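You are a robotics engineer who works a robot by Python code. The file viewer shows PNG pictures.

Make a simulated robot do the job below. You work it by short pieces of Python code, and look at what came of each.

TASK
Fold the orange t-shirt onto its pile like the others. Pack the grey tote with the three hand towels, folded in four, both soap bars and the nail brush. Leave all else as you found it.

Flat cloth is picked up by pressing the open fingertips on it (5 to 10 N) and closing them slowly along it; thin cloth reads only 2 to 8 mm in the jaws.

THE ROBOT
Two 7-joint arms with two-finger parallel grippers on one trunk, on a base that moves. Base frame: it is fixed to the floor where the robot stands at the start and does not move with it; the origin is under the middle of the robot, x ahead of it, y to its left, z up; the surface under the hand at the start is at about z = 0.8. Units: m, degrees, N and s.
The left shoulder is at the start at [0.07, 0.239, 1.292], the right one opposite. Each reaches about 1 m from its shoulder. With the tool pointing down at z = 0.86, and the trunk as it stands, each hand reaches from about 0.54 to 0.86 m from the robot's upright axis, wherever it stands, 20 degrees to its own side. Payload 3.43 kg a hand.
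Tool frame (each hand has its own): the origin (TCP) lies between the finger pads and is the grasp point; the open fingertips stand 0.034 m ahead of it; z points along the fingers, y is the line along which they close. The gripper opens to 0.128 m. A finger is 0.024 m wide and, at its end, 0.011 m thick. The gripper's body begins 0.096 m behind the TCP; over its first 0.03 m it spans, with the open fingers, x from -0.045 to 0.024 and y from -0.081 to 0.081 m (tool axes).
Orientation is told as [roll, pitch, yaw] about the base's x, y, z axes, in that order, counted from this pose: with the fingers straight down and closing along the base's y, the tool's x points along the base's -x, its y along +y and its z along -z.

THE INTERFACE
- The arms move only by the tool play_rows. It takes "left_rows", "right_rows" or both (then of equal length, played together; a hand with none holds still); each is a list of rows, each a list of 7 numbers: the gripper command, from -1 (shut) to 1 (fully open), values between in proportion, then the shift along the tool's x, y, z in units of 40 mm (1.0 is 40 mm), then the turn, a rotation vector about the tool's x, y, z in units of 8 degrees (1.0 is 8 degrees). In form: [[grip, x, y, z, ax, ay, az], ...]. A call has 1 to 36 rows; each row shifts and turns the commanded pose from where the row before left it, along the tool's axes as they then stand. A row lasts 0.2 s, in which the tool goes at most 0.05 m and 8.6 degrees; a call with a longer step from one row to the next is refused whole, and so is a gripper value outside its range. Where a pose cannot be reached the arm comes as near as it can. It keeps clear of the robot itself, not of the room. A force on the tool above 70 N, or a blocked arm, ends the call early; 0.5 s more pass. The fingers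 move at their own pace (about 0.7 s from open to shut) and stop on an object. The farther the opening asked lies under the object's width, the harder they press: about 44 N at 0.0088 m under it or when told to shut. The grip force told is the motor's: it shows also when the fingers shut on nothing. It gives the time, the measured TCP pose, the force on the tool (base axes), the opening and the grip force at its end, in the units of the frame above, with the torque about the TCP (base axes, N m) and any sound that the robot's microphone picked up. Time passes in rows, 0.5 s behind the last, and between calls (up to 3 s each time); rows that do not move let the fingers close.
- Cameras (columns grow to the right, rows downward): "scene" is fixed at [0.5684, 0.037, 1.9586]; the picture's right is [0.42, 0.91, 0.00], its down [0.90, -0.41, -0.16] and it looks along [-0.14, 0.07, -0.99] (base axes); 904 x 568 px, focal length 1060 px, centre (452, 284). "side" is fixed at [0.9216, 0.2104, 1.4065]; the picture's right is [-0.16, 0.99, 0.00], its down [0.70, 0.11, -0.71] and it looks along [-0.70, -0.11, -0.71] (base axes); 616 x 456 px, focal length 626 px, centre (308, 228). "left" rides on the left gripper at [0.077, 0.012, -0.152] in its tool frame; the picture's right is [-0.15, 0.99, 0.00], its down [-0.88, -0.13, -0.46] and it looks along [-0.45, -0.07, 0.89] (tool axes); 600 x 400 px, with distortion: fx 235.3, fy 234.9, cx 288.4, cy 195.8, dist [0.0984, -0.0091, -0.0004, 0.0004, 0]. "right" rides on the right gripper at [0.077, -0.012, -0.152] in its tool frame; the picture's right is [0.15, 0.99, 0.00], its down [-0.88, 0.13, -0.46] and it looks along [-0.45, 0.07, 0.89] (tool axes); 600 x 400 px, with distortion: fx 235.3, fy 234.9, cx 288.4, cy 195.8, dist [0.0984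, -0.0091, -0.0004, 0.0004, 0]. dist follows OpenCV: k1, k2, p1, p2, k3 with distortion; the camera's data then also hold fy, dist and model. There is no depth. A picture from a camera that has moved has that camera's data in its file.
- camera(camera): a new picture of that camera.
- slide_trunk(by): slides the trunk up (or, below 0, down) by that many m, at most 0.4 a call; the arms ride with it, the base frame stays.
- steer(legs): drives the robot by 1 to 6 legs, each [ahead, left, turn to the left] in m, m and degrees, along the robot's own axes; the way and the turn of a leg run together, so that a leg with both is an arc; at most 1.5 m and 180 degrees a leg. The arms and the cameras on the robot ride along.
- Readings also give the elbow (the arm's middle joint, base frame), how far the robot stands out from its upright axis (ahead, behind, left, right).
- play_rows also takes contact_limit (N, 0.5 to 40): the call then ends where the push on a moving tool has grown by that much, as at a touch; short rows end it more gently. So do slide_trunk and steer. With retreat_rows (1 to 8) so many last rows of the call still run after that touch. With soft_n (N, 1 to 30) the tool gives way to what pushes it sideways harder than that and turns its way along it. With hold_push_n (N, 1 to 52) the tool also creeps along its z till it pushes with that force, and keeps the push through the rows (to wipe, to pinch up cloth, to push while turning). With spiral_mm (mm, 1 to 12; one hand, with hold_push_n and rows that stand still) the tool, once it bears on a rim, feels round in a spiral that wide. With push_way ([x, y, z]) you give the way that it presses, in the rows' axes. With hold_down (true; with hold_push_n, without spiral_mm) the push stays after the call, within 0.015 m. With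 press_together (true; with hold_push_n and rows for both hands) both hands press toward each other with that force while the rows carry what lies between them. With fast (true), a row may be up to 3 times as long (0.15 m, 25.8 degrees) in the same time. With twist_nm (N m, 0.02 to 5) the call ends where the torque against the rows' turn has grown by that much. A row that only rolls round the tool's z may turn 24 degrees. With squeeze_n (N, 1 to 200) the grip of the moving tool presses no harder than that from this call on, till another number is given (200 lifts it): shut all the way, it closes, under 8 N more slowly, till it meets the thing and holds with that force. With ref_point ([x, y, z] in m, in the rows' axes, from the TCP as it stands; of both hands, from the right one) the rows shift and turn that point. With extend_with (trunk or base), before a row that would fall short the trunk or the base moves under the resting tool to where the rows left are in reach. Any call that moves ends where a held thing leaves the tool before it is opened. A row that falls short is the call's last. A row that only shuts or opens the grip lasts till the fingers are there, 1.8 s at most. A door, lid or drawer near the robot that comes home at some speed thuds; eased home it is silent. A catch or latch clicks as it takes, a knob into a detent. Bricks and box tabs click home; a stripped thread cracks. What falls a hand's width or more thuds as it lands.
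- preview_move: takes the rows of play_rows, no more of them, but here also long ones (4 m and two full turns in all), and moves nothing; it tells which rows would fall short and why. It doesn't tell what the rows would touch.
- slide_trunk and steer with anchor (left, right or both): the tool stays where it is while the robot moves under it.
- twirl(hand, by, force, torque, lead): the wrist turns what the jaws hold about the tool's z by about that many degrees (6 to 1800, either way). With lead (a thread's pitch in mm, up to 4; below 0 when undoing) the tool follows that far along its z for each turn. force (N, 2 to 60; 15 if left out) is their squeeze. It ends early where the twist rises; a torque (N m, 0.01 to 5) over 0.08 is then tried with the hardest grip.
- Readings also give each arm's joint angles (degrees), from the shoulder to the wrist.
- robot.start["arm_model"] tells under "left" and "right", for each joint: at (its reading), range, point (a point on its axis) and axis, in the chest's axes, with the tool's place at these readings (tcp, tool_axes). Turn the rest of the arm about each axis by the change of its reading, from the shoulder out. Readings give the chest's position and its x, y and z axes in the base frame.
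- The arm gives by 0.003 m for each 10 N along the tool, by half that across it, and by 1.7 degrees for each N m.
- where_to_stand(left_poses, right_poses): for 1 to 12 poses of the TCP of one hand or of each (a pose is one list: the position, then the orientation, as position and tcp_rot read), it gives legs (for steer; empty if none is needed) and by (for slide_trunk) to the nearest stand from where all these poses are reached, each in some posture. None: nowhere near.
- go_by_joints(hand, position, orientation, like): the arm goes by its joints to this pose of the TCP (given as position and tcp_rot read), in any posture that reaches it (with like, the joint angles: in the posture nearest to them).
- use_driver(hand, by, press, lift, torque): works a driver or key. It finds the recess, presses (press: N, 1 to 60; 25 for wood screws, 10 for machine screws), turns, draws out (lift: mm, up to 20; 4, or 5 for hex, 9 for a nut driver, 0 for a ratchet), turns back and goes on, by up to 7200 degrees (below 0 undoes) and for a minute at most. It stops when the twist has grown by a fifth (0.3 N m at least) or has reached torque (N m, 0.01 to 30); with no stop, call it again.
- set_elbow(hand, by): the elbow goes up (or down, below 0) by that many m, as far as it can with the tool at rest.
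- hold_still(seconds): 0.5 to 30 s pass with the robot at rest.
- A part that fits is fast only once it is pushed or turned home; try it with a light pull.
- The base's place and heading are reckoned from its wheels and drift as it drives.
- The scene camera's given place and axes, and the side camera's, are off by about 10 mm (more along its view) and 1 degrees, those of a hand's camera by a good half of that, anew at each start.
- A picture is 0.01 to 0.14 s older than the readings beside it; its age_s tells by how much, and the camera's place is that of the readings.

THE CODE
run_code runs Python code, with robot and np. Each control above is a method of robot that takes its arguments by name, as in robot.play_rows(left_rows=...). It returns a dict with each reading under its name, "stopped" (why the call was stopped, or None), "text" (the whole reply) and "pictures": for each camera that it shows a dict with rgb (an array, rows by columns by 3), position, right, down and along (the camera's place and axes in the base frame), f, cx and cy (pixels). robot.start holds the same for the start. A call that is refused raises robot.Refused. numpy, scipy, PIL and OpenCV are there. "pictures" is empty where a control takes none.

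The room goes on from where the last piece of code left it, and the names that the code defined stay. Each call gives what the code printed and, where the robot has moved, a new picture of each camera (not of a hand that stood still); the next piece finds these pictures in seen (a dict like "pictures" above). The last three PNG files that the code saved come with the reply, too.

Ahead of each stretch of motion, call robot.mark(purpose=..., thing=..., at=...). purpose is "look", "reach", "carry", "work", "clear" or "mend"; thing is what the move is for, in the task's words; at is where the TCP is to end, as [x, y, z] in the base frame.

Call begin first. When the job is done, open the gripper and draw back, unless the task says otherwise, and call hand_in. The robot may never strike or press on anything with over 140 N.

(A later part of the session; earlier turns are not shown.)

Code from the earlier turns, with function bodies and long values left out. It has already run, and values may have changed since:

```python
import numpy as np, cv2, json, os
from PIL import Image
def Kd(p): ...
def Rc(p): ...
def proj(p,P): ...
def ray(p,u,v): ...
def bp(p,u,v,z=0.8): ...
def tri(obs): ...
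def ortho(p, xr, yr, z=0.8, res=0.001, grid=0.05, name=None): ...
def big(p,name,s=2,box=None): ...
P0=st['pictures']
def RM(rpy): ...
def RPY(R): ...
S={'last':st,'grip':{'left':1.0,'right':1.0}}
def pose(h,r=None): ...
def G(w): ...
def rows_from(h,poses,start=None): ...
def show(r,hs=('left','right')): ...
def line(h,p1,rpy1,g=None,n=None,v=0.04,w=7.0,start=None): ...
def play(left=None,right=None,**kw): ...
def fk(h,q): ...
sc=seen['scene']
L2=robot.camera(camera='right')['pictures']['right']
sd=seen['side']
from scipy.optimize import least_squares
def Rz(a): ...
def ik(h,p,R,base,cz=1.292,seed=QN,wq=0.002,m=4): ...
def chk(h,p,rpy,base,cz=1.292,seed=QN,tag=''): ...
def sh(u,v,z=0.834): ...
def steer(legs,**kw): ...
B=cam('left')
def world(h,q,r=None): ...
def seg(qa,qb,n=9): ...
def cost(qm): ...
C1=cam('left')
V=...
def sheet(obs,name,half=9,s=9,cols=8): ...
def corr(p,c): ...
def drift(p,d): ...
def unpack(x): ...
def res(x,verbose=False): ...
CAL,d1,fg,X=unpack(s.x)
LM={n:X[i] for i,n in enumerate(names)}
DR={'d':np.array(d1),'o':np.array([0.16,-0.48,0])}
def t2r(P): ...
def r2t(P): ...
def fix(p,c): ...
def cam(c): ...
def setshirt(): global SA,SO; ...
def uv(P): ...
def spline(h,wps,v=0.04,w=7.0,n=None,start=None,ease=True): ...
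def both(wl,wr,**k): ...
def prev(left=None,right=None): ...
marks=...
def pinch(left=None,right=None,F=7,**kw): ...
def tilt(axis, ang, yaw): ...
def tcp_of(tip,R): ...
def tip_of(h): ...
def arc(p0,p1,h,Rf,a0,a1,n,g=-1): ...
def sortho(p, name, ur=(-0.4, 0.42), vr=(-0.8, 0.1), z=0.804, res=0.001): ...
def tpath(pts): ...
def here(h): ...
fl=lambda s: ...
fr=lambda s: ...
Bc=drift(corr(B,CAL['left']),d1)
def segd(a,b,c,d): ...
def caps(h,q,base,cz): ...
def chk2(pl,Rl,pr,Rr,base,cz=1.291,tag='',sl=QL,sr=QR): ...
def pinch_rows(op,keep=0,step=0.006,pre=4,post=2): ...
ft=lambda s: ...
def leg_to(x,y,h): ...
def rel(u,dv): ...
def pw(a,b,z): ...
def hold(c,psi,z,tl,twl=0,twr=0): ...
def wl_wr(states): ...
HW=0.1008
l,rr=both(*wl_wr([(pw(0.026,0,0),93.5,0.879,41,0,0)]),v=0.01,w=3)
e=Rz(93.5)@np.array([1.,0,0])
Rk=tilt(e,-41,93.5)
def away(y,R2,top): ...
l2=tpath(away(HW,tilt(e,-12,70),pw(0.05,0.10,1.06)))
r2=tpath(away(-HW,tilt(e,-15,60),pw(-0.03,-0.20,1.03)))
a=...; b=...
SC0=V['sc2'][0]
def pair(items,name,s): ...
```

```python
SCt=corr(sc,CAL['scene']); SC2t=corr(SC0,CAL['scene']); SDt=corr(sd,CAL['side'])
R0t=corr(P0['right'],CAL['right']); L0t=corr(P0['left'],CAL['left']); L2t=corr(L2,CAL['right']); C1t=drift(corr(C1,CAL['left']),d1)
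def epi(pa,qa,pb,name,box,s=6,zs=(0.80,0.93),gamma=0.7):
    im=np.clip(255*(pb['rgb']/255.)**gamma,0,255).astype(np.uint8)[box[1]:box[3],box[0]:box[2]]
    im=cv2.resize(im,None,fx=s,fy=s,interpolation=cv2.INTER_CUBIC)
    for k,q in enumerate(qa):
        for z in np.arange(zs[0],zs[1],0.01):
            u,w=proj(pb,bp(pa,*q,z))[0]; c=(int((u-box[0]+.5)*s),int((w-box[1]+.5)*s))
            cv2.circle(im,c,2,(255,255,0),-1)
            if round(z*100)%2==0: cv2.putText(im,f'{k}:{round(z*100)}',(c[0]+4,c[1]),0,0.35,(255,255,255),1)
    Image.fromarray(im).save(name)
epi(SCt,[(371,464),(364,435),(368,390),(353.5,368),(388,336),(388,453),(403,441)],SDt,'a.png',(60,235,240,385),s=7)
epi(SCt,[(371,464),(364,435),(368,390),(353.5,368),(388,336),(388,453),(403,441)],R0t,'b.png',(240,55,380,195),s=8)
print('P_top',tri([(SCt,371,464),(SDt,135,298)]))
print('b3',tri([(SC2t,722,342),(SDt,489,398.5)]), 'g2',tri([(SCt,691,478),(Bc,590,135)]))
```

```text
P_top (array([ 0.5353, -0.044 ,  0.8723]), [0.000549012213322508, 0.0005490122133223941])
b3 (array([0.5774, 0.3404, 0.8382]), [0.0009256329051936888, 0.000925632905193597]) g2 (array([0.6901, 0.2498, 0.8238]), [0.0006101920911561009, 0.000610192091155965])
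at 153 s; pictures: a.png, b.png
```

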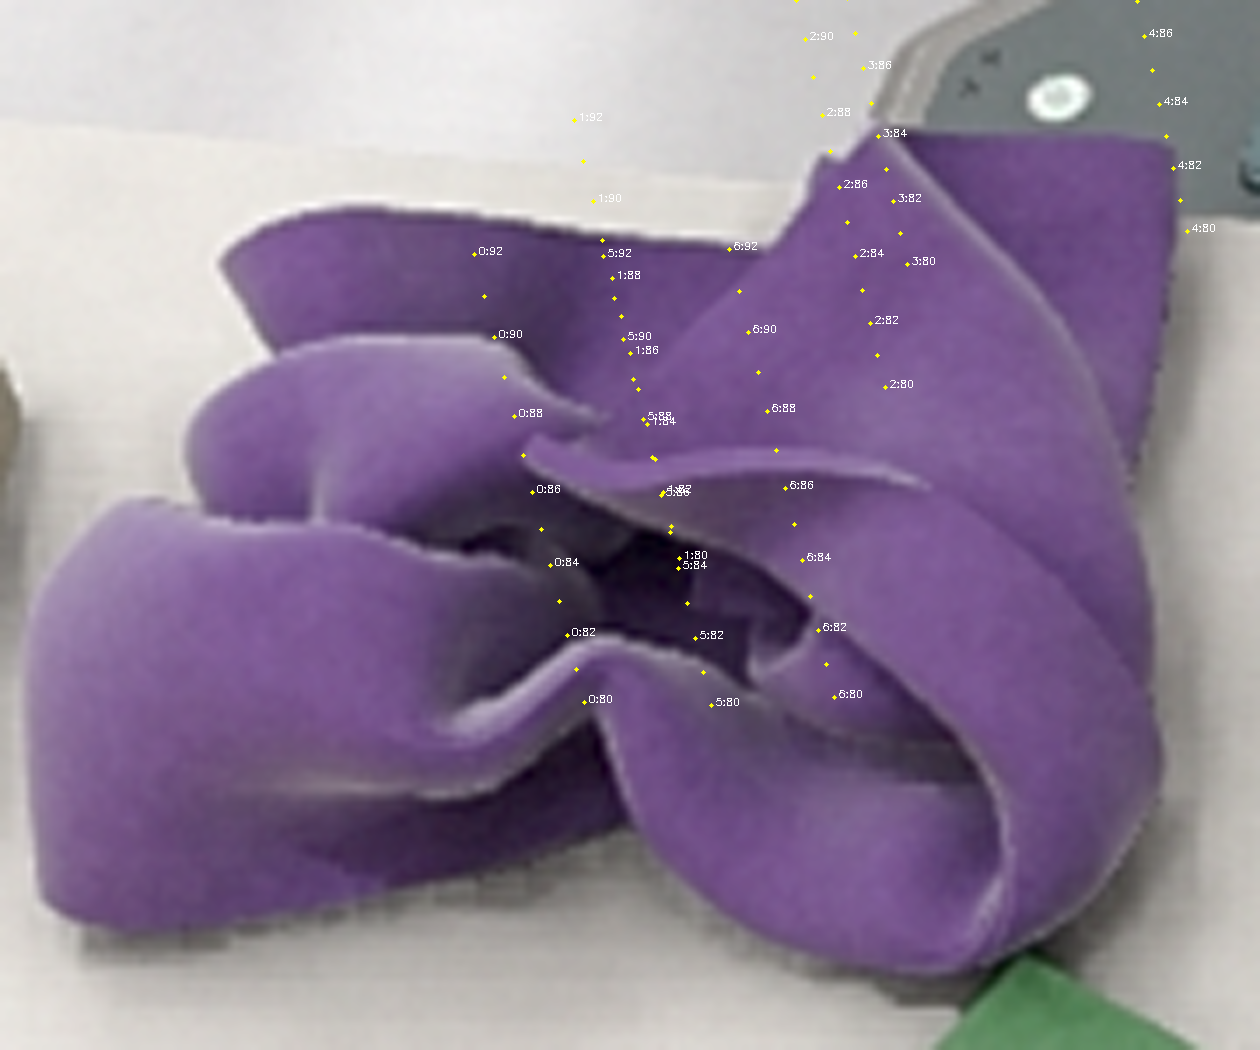

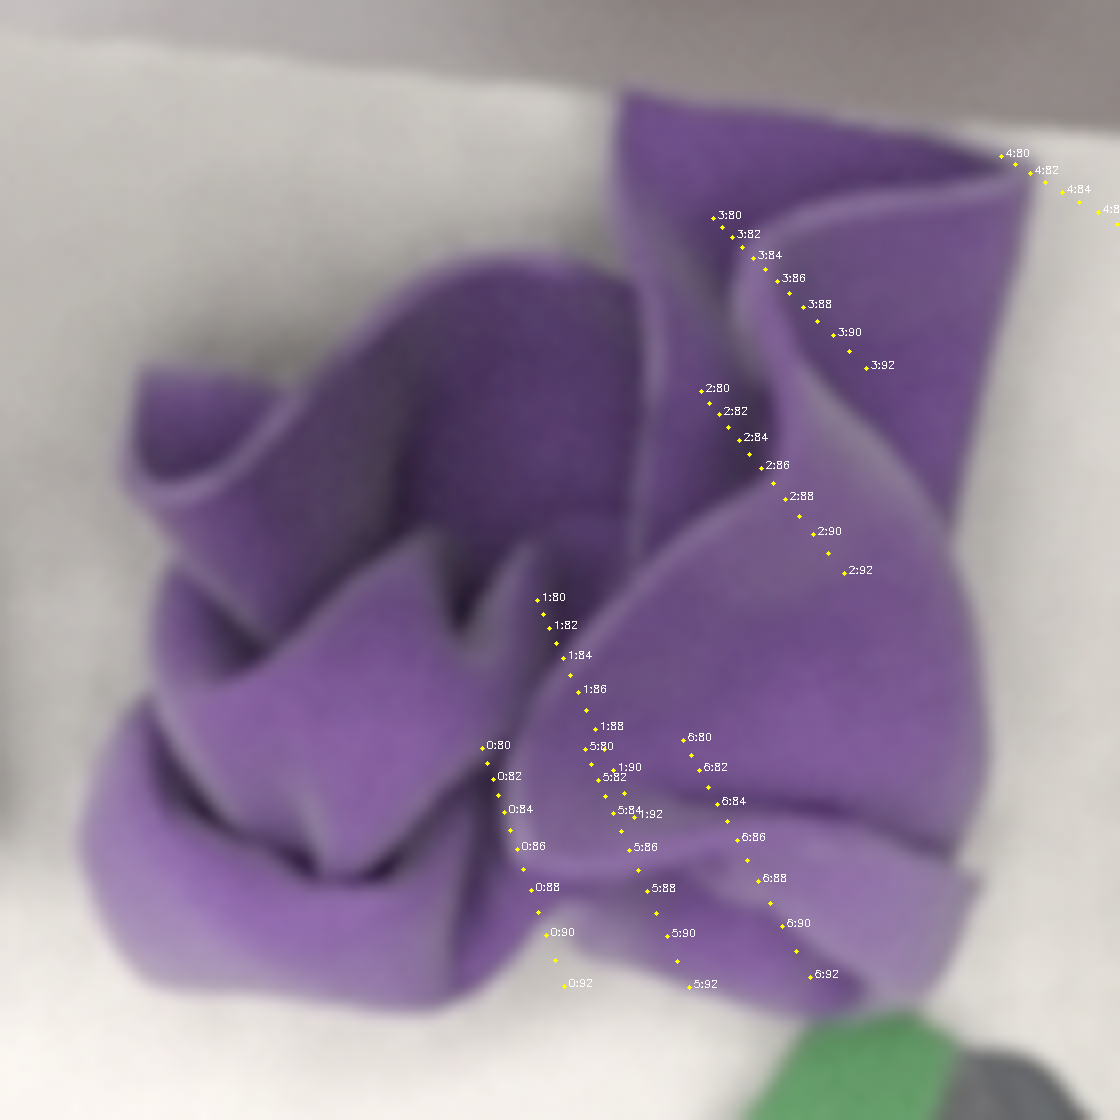

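```python
Rg=tilt([0,1,0],28,93); print(Rg[:,2],Rg[:,1],Rg[:,0])
gt=t2r([0.518,-0.029,0.857])
robot.mark(purpose='reach',thing='purple hand towel',at=tcp_of(gt,Rg).tolist())
r=steer([leg_to(0.11,-0.33,2.8)]); show(r)
def aim(az,el,up=1):
    """fingers along azimuth az, el degrees below level; closing axis level; camera on top (up=1)"""
    z=Rz(az)@np.array([np.cos(np.radians(el)),0,-np.sin(np.radians(el))]); y=Rz(az)@np.array([0,-1.,0])*up
    return np.array([np.cross(y,z),y,z]).T
Rw=aim(75,25); print(Rw, RPY(Rw))
pre=tcp_of(gt-0.075*Rg[:,2],Rg)
l,rr=both([(pre,Rg,0.045)],[(tcp_of([0.50,-0.33,1.02],Rw),Rw,0.07)])
print(len(l)); ok=prev(l,rr)
```

```text
[-0.4695  0.     -0.8829] [-0.8817 -0.0523  0.4688] [ 0.0462 -0.9986 -0.0246]
t 155.5 stopped: None base [0.1149, -0.3315, 2.9] chest z 1.3926 out [0.67, 0.3, 0.62, 0.39]
  left [0.7295, -0.0389, 1.0916] [-11.0, -4.8, 53.9] F [-0.4, -0.3, 1.1] open 0.0505 gf 0.1 elb [0.459, 0.23, 1.341] q [79.7, 49.0, -86.2, 107.7, 73.8, -79.4, 110.1]
  right [0.5814, -0.3114, 1.0615] [-12.5, -7.9, 44.4] F [0.0, 0.1, 1.2] open 0.0503 gf 0.1 elb [0.618, -0.619, 1.329] q [82.0, 14.5, -99.3, 123.5, -114.9, 93.9, -110.4]
[[ 0.1094  0.9659  0.2346]
 [ 0.4082 -0.2588  0.8754]
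 [ 0.9063  0.     -0.4226]] [   0.   65. -105.]
26
every row is in reach
at 155 s; pictures: scene, right, left, side
```

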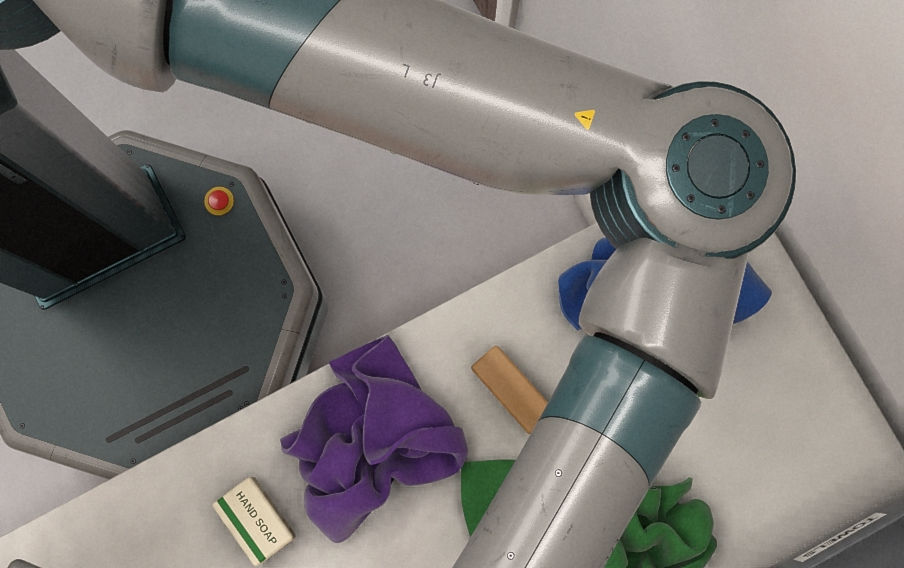

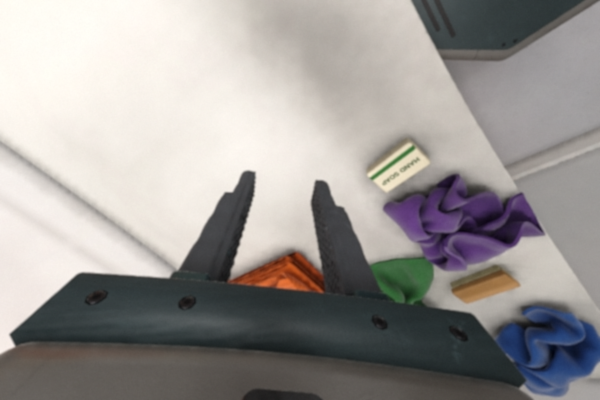

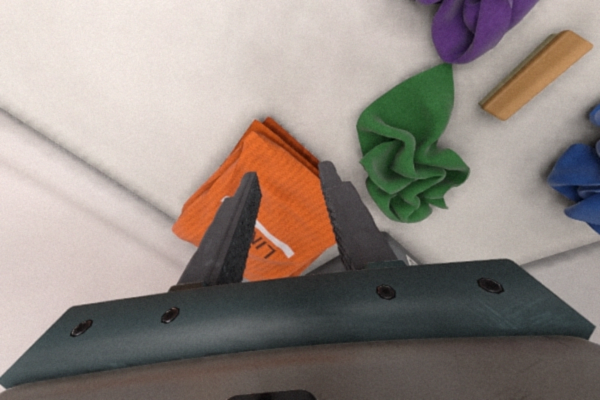

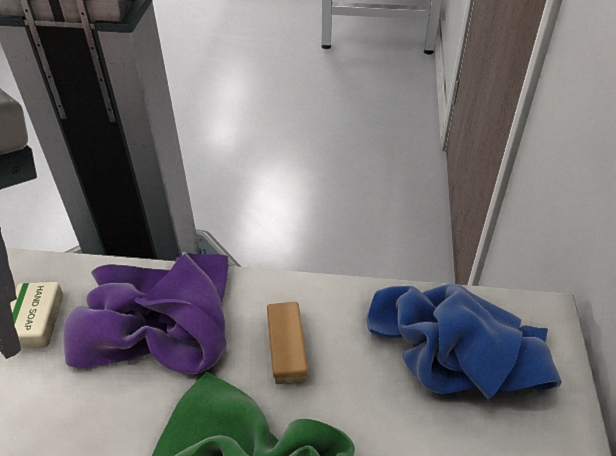

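```python
a=cam('left');b=cam('right')
def fitdrift(obs,rot=True):
    """obs: (picture in told frame, true point, u, v)"""
    old=DR['d'].copy()
    def f(d):
        DR['d']=np.array(d); return np.r_[np.concatenate([proj(p,t2r(P))[0]-[u,w] for p,P,u,w in obs]),(d[2]-old[2])/(0.7 if rot else 0.01)]
    s=least_squares(f,old); DR['d']=s.x; print('drift',s.x,'res',s.fun.round(1))
fitdrift([(a,LM['g1'],452,63),(a,LM['b2'],547,179),(b,LM['s1'],413,143.5),(b,LM['s2'],369.5,178),(b,LM['p1'],523,192)])
gt=t2r([0.518,-0.029,0.857]); pre=tcp_of(gt-0.075*Rg[:,2],Rg)
l,rr=both([(pre,Rg,0.045)],[(tcp_of([0.50,-0.33,1.02],Rw),Rw,0.07)])
r=play(l,rr); show(r)
a=cam('left');b=cam('right');c=cam('side')
def fing(tip,R,op): return [np.array(tip)+R@np.array([x,y,0]) for x in(-0.012,0.012) for y in(-op/2,op/2)]
marks(a,fing(gt,Rg,0.045)+[t2r([0.5353,-0.044,0.8723])],'a.png'); marks(c,fing(gt,Rg,0.045)+fing(tip_of('left'),Rg,0.045),'c.png')
```

```text
drift [ 0.0519 -0.0571  6.7342] res [-15.2  13.4   1.2 -36.7  11.9   7.6   6.7   1.4  -5.4  14.7   9.8]
t 162.0 stopped: None base [0.115, -0.3315, 2.9] chest z 1.3926 out [0.65, 0.3, 0.6, 0.64]
  left [0.5734, -0.0103, 0.9542] [27.9, -1.5, 92.5] F [0.8, 0.8, -1.3] open 0.0445 gf 0.0 elb [0.452, 0.216, 1.268] q [67.1, 46.4, -91.8, 96.8, 92.5, -92.4, 140.8]
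  right [0.49, -0.3584, 1.0349] [-0.3, 65.1, -105.5] F [-0.8, 2.4, 2.4] open 0.0682 gf 0.1 elb [0.3, -0.877, 1.117] q [13.9, 51.3, -54.5, 137.6, -133.3, 32.3, -7.5]
at 162 s; pictures: scene, right, left, side, a.png, c.png
```

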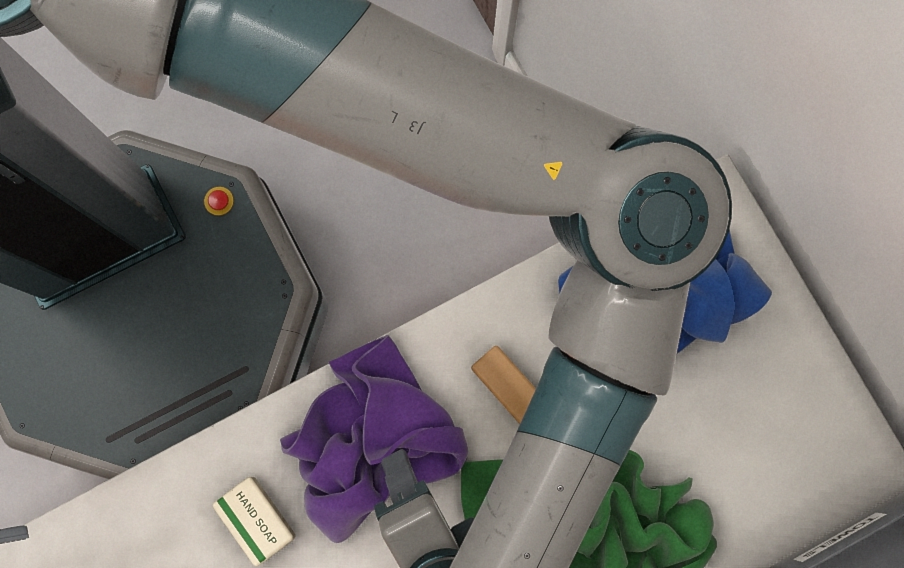

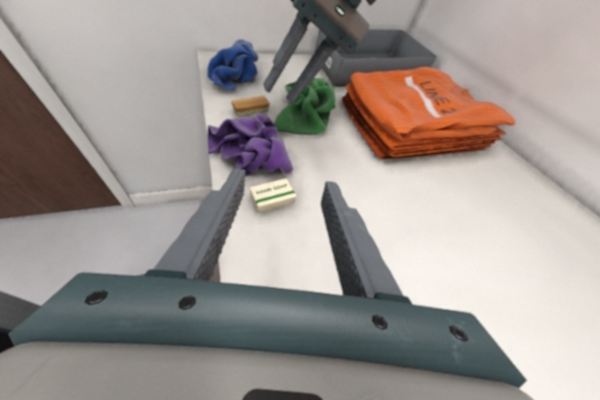

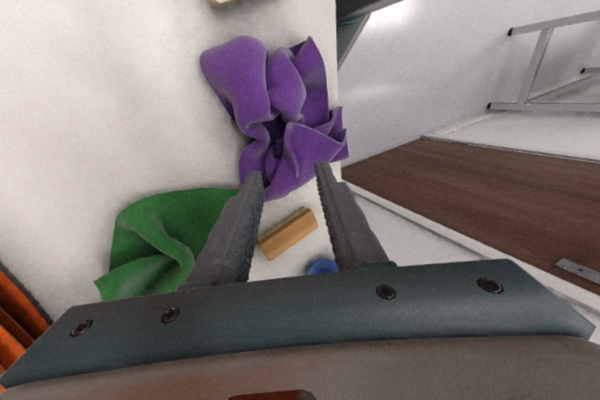

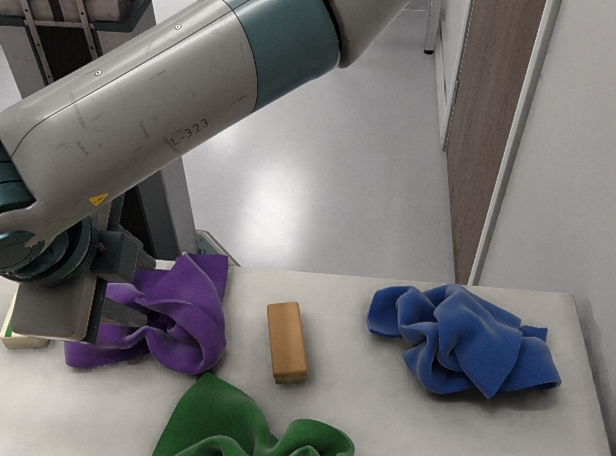

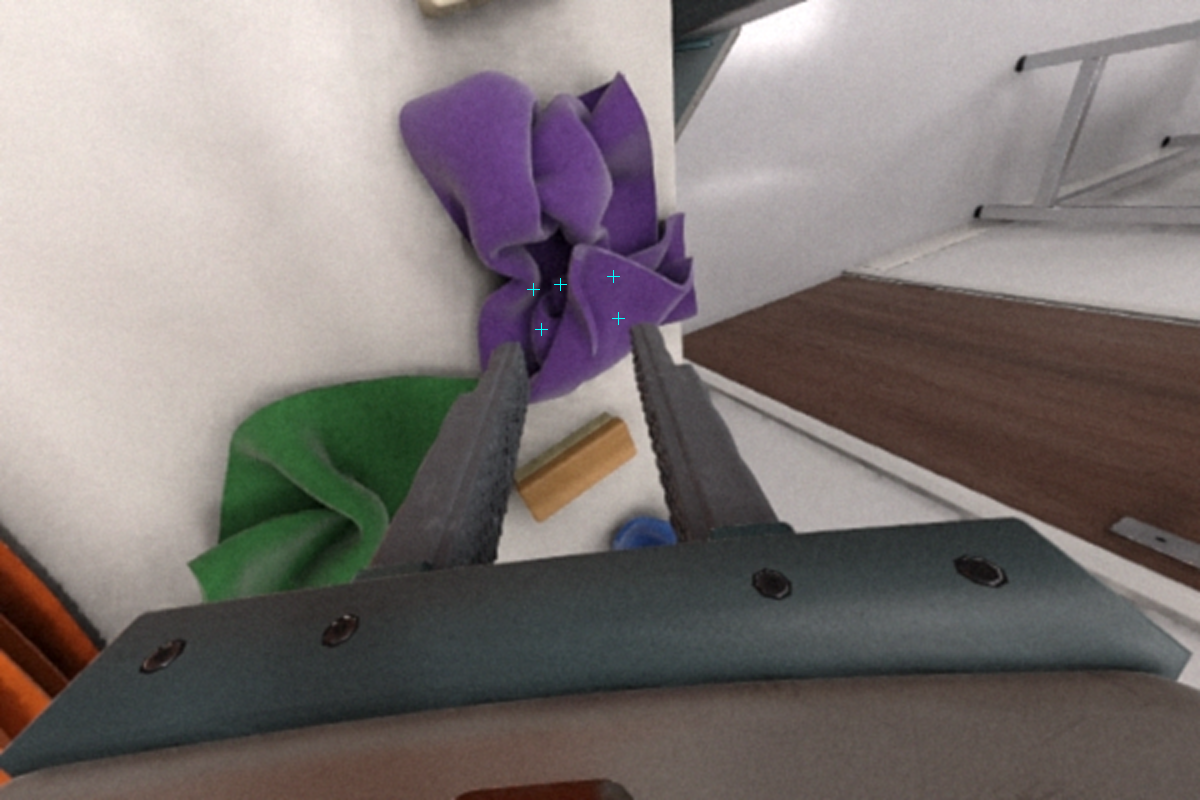

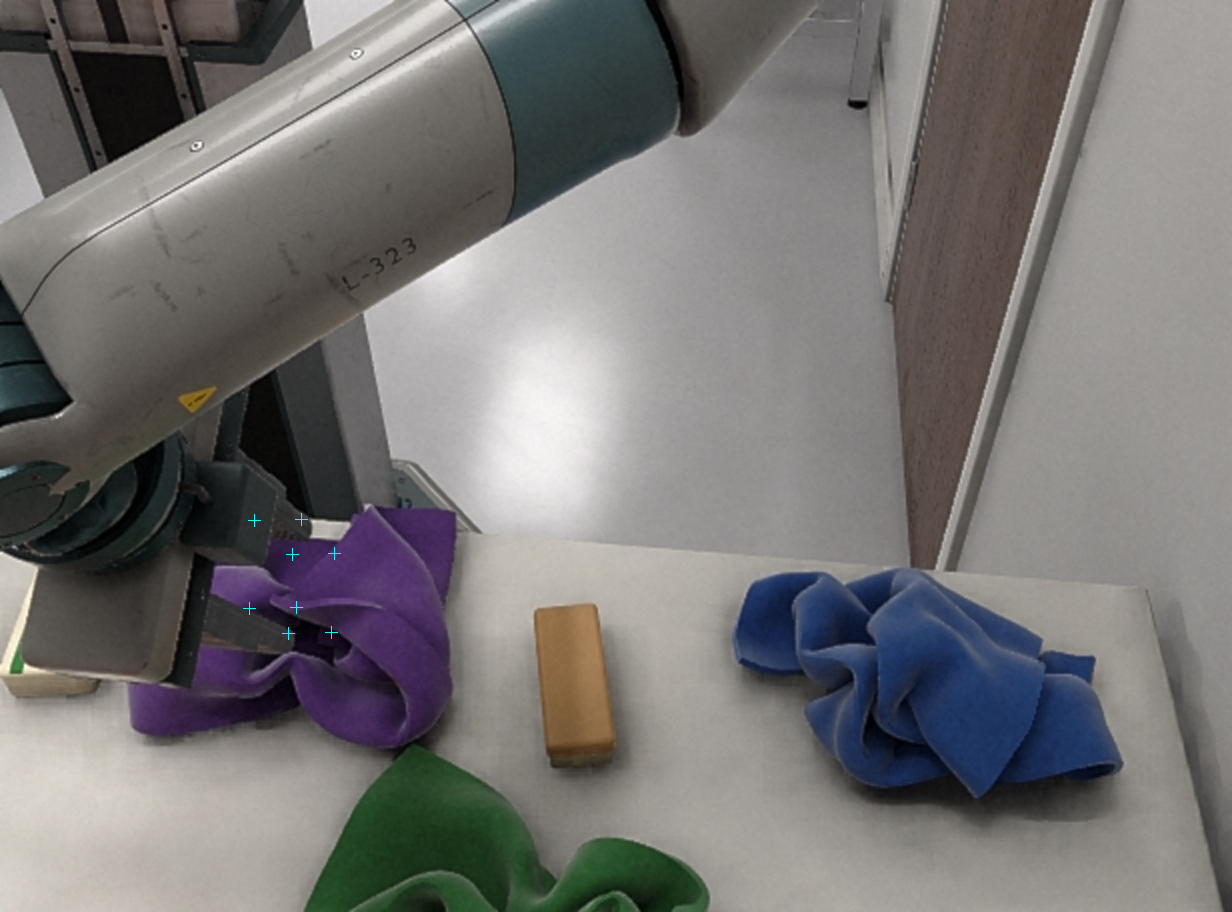

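```python
DR['d']=np.array(d1); LM['Pt']=np.array([0.5353,-0.044,0.8723])
obs=[(a,LM['Pt'],289,122.5),(a,LM['p1'],341,107),(b,LM['s1'],254.5,203),(b,LM['s2'],293,192.5)]
print([proj(p,t2r(P))[0].round(1) for p,P,u,w in obs])
sheet([(p,'x',u,w) for p,P,u,w in obs],'c.png',half=14,s=8,cols=4)
```

```text
[array([286.4, 133.1]), array([338.8, 107.5]), array([255.9, 200.2]), array([293.9, 190.1])]
at 162 s; pictures: c.png
```

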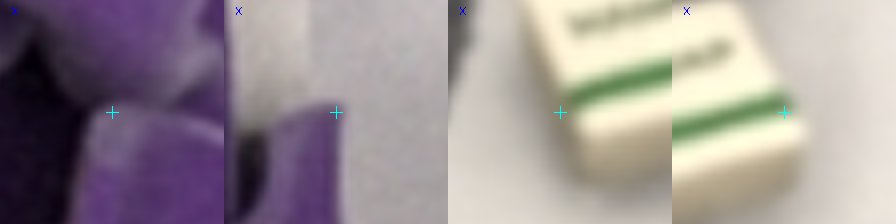

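```python
fitdrift([(a,LM['p1'],341,106),(b,LM['s1'],255.7,201.3),(b,LM['s2'],293.7,191)],rot=False)
gt=t2r([0.518,-0.029,0.857]); print(gt)
l=spline('left',[(tcp_of(gt-0.04*Rg[:,2],Rg),Rg,0.04),(tcp_of(gt,Rg),Rg,0.04)],v=0.016)
r=play(l); show(r,['left'])
a=cam('left');b=cam('right')
big(a,'a.png',5,(190,70,390,250)); big(b,'b.png',6,(190,40,340,190))
```

```text
drift [ 0.006  -0.006  -0.1027] res [-1.1 -0.3 -0.7 -0.1 -0.5 -0.1 -0. ]
[ 0.5112 -0.0223  0.857 ]
t 163.9 stopped: None base [0.115, -0.3315, 2.9] chest z 1.3918 out [0.6, 0.3, 0.6, 0.64]
  left [0.5264, -0.0222, 0.8866] [28.0, -1.5, 92.5] F [0.5, 0.9, -1.2] open 0.0414 gf 0.0 elb [0.437, 0.215, 1.234] q [60.9, 46.3, -95.1, 99.0, 87.3, -85.4, 143.4]
at 164 s; pictures: scene, left, side, a.png, b.png
```

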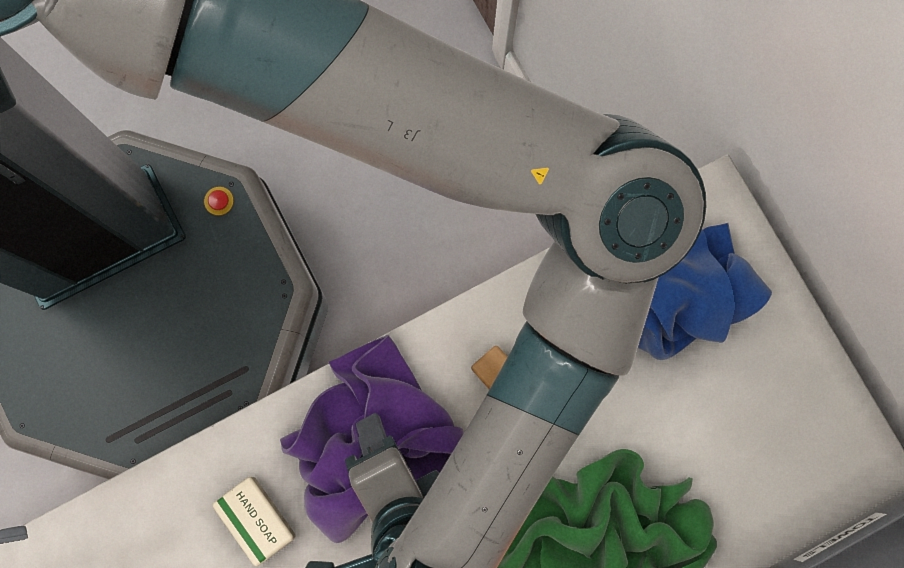

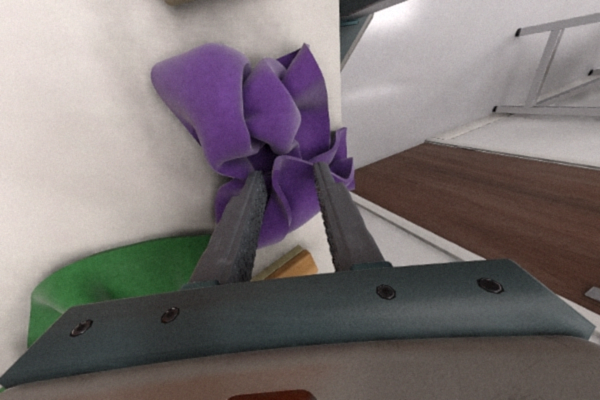

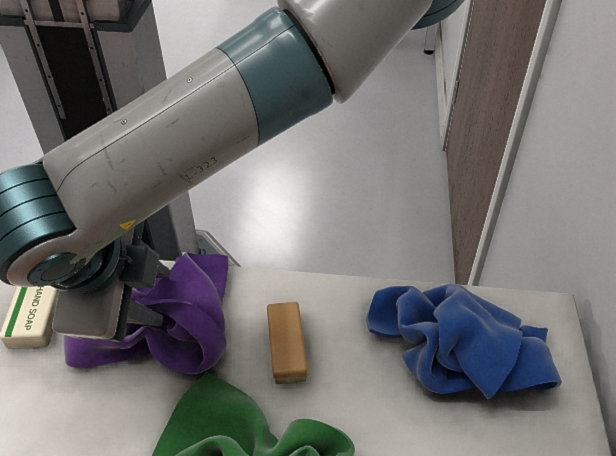

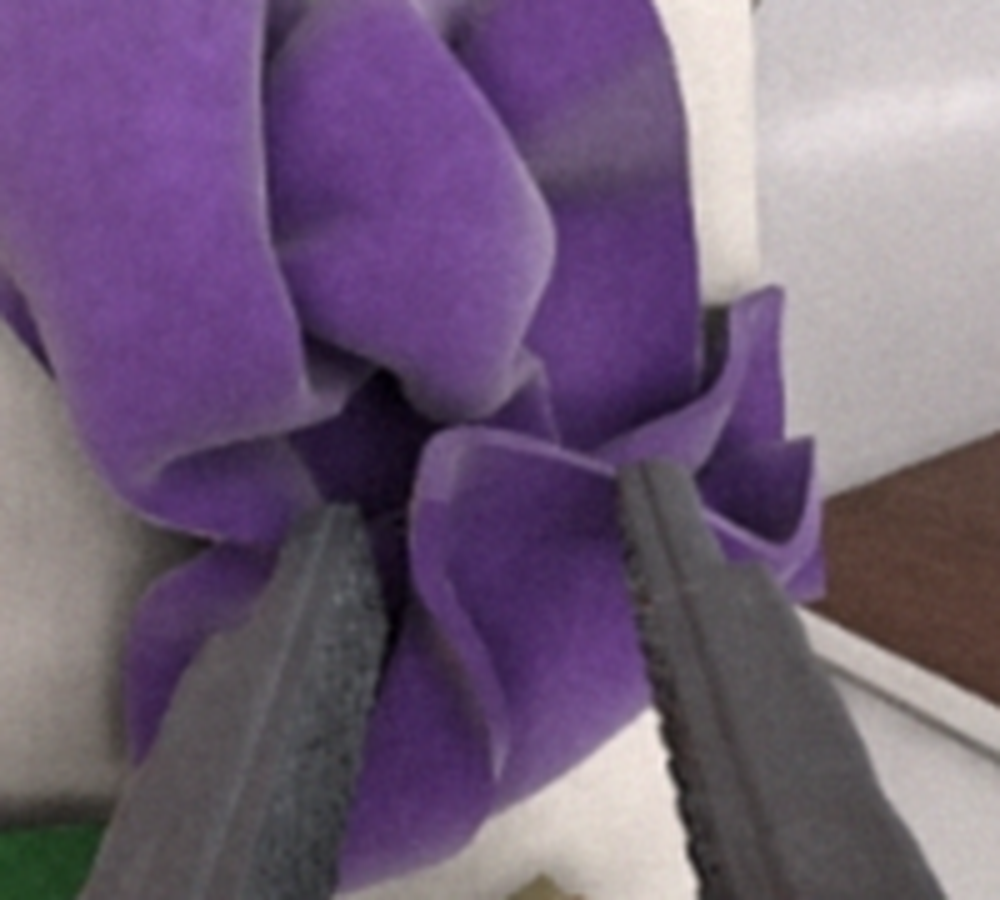

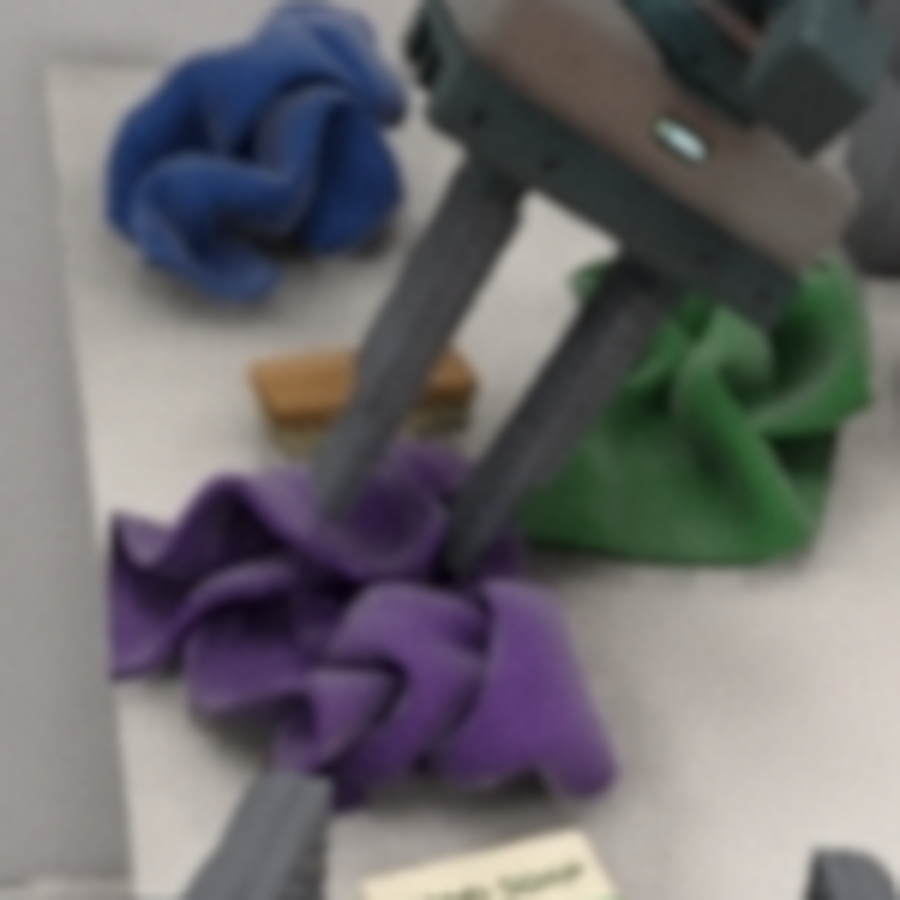

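```python
robot.mark(purpose='reach',thing='purple hand towel',at=tcp_of(gt,Rg).tolist())
p=tcp_of(gt+0.004*Rg[:,2]-0.003*Rg[:,1],Rg)
r=play([(p,Rg,-1),(p,Rg,-1),(p,Rg,-1)]); show(r,['left'])
Rh=RM([0,0,60])
l=spline('left',[(tcp_of([0.53,-0.02,0.96],tilt([0,1,0],20,90)),tilt([0,1,0],20,90),None),(tcp_of([0.555,-0.01,1.37],Rh),Rh,None)],v=0.035)
if r['left_opening']>0.0015 and prev(l):
    robot.mark(purpose='work',thing='purple hand towel',at=l[-1][0].tolist())
    r=play(l); show(r)
```

```text
t 164.6 stopped: None base [0.115, -0.3315, 2.9] chest z 1.3918 out [0.6, 0.3, 0.6, 0.64]
  left [0.5284, -0.0224, 0.8826] [28.1, -1.5, 93.0] F [0.5, 1.2, -1.2] open 0.0028 gf 43.3 elb [0.437, 0.213, 1.232] q [60.6, 46.0, -95.0, 98.1, 87.3, -85.1, 143.3]
every row is in reach
t 168.5 stopped: None base [0.115, -0.3315, 2.9] chest z 1.3931 out [0.52, 0.3, 0.65, 0.64]
  left [0.5532, -0.0071, 1.4039] [-0.4, 0.4, 60.2] F [-0.3, 0.2, -0.6] open 0.0027 gf 43.0 elb [0.383, 0.265, 1.525] q [119.5, 56.7, -85.1, 117.9, 119.2, -107.0, 123.9]
  right [0.4897, -0.359, 1.0349] [-0.3, 65.1, -105.4] F [-0.9, 2.6, 2.3] open 0.0682 gf 0.1 elb [0.301, -0.877, 1.118] q [14.0, 51.4, -54.6, 137.5, -133.2, 32.2, -7.6]
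at 168 s; pictures: scene, left, side
```

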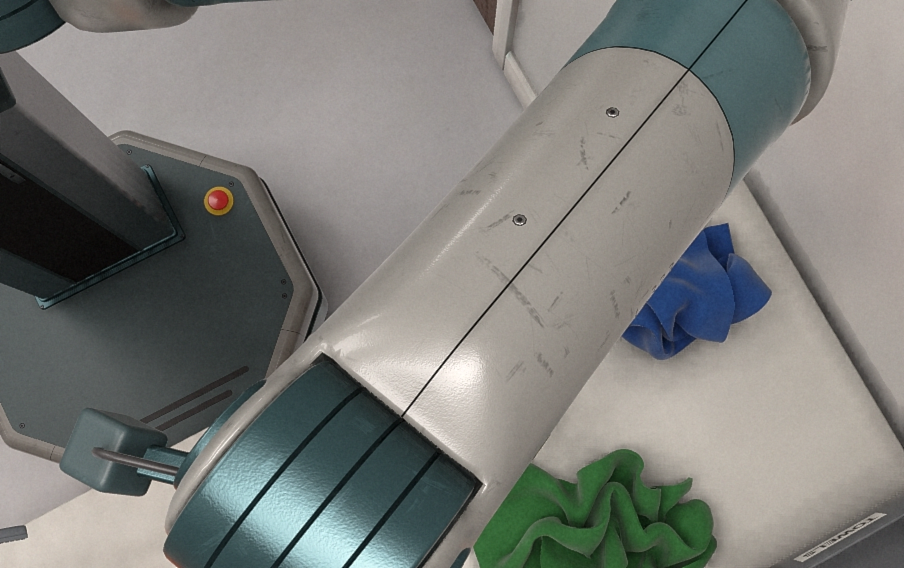

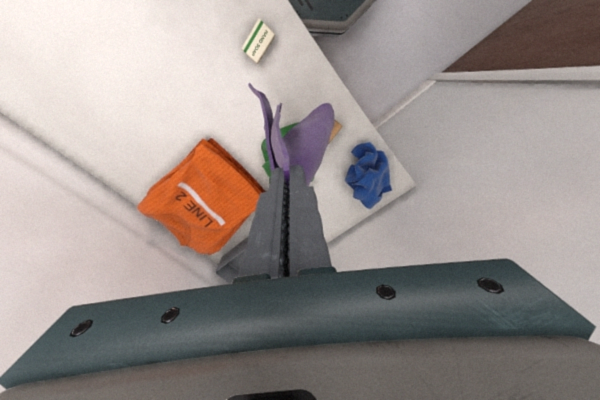

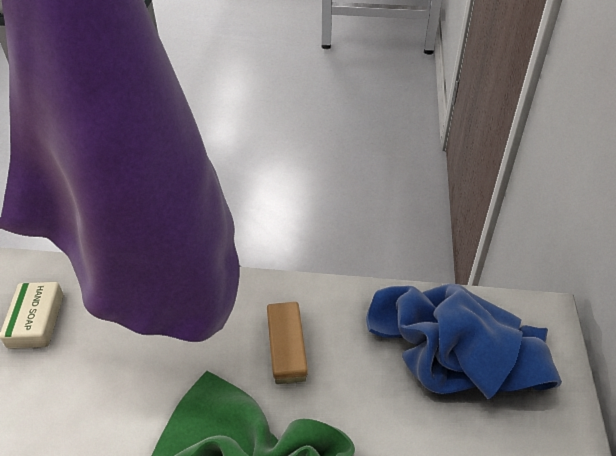

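```python
a=cam('left');b=cam('right');c=cam('side')
def bright(p,name,s=2,box=None,g=0.7):
    q=dict(p); q['rgb']=np.clip(255*(p['rgb']/255.)**g,0,255).astype(np.uint8); big(q,name,s,box)
bright(b,'b.png',4,(150,0,420,230)); bright(a,'a.png',7,(220,60,370,210)); bright(c,'c.png',2.5,(0,0,320,400))
```

```text
at 172 s; pictures: b.png, a.png, c.png
```

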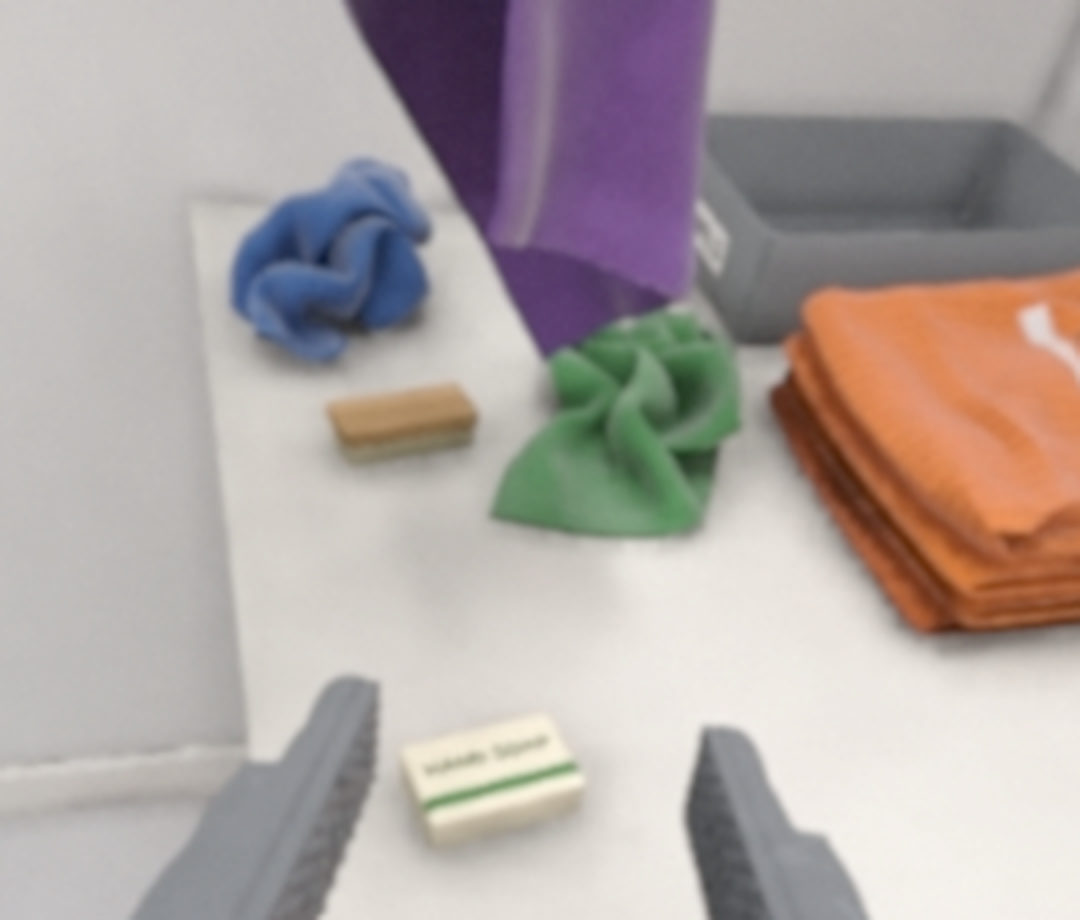

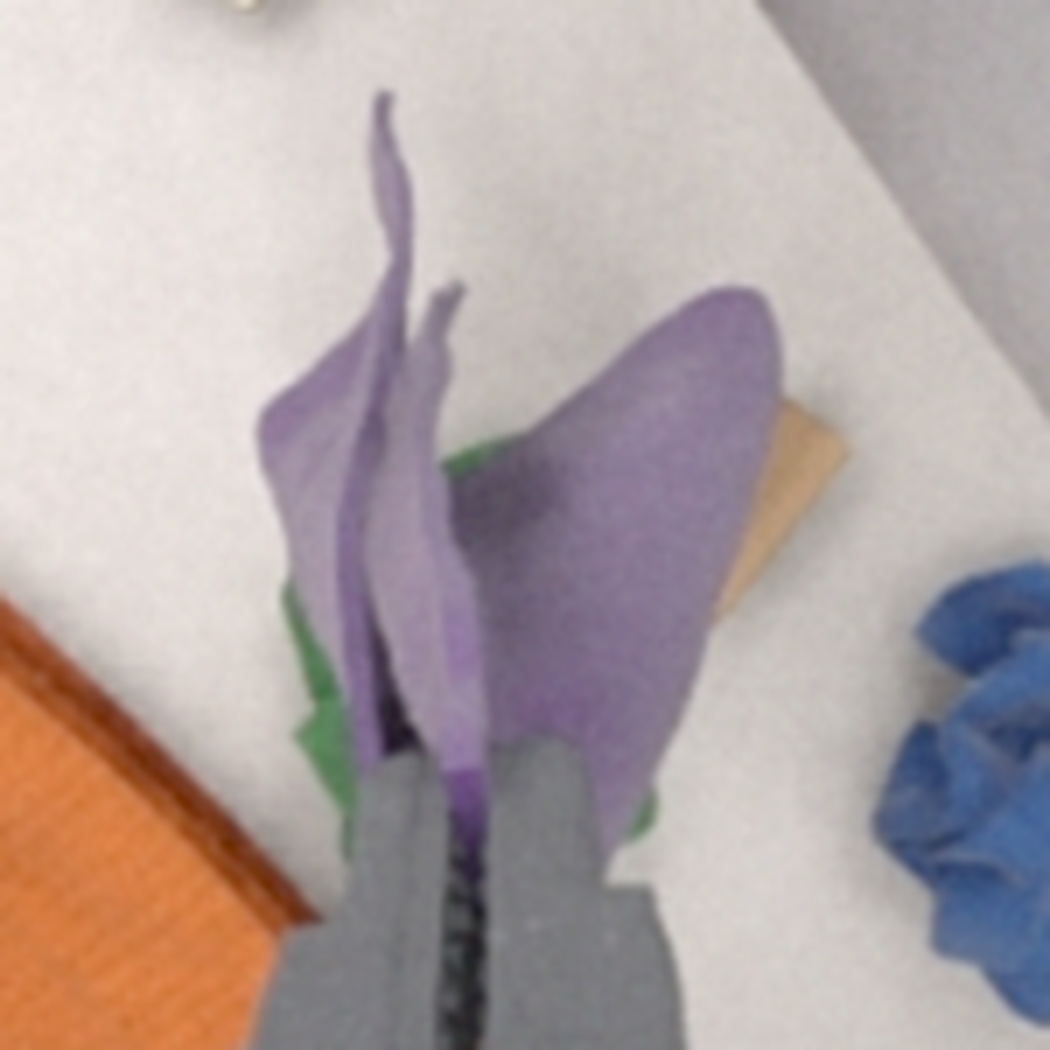

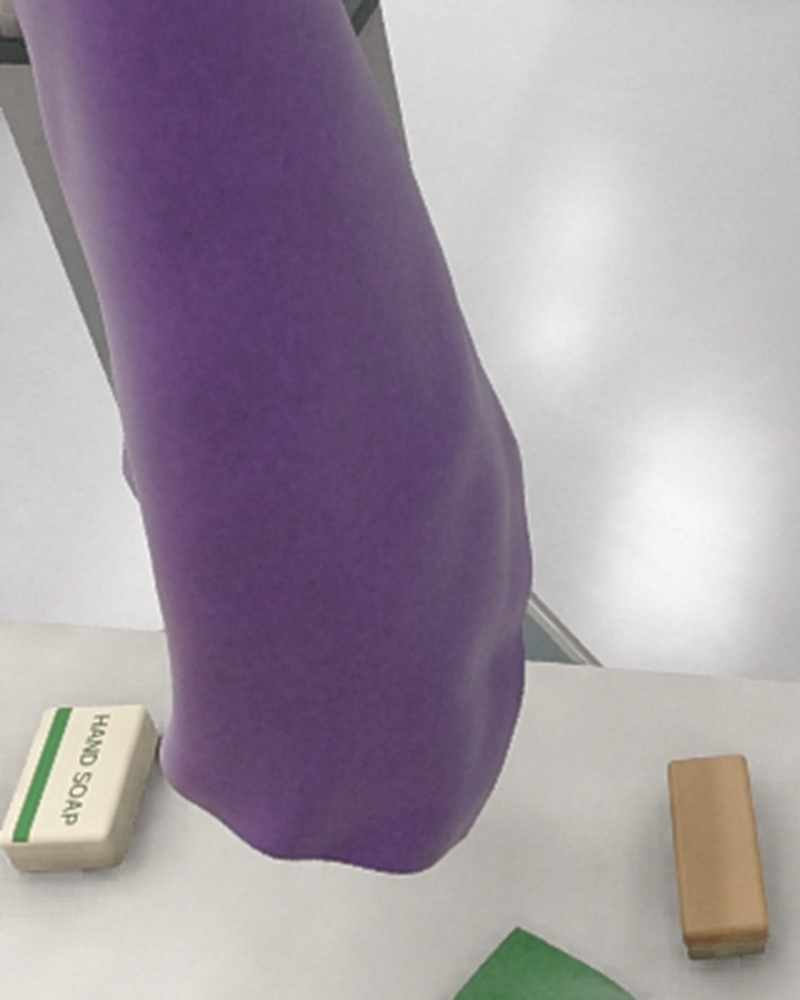

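```python
r=robot.hold_still(seconds=2); S['last']=r
a=cam('left');b=cam('right');c=cam('side')
bright(b,'b.png',4,(150,0,420,230)); bright(a,'a.png',7,(220,60,370,210)); bright(c,'c.png',2.5,(0,0,320,400))
print(r['left_contact_force'],r.get('left_mean force'))
```

```text
[-0.3, -0.3, -0.6] [-0.15, -0.38, -0.61]
at 177 s; pictures: scene, side, b.png, a.png, c.png
```

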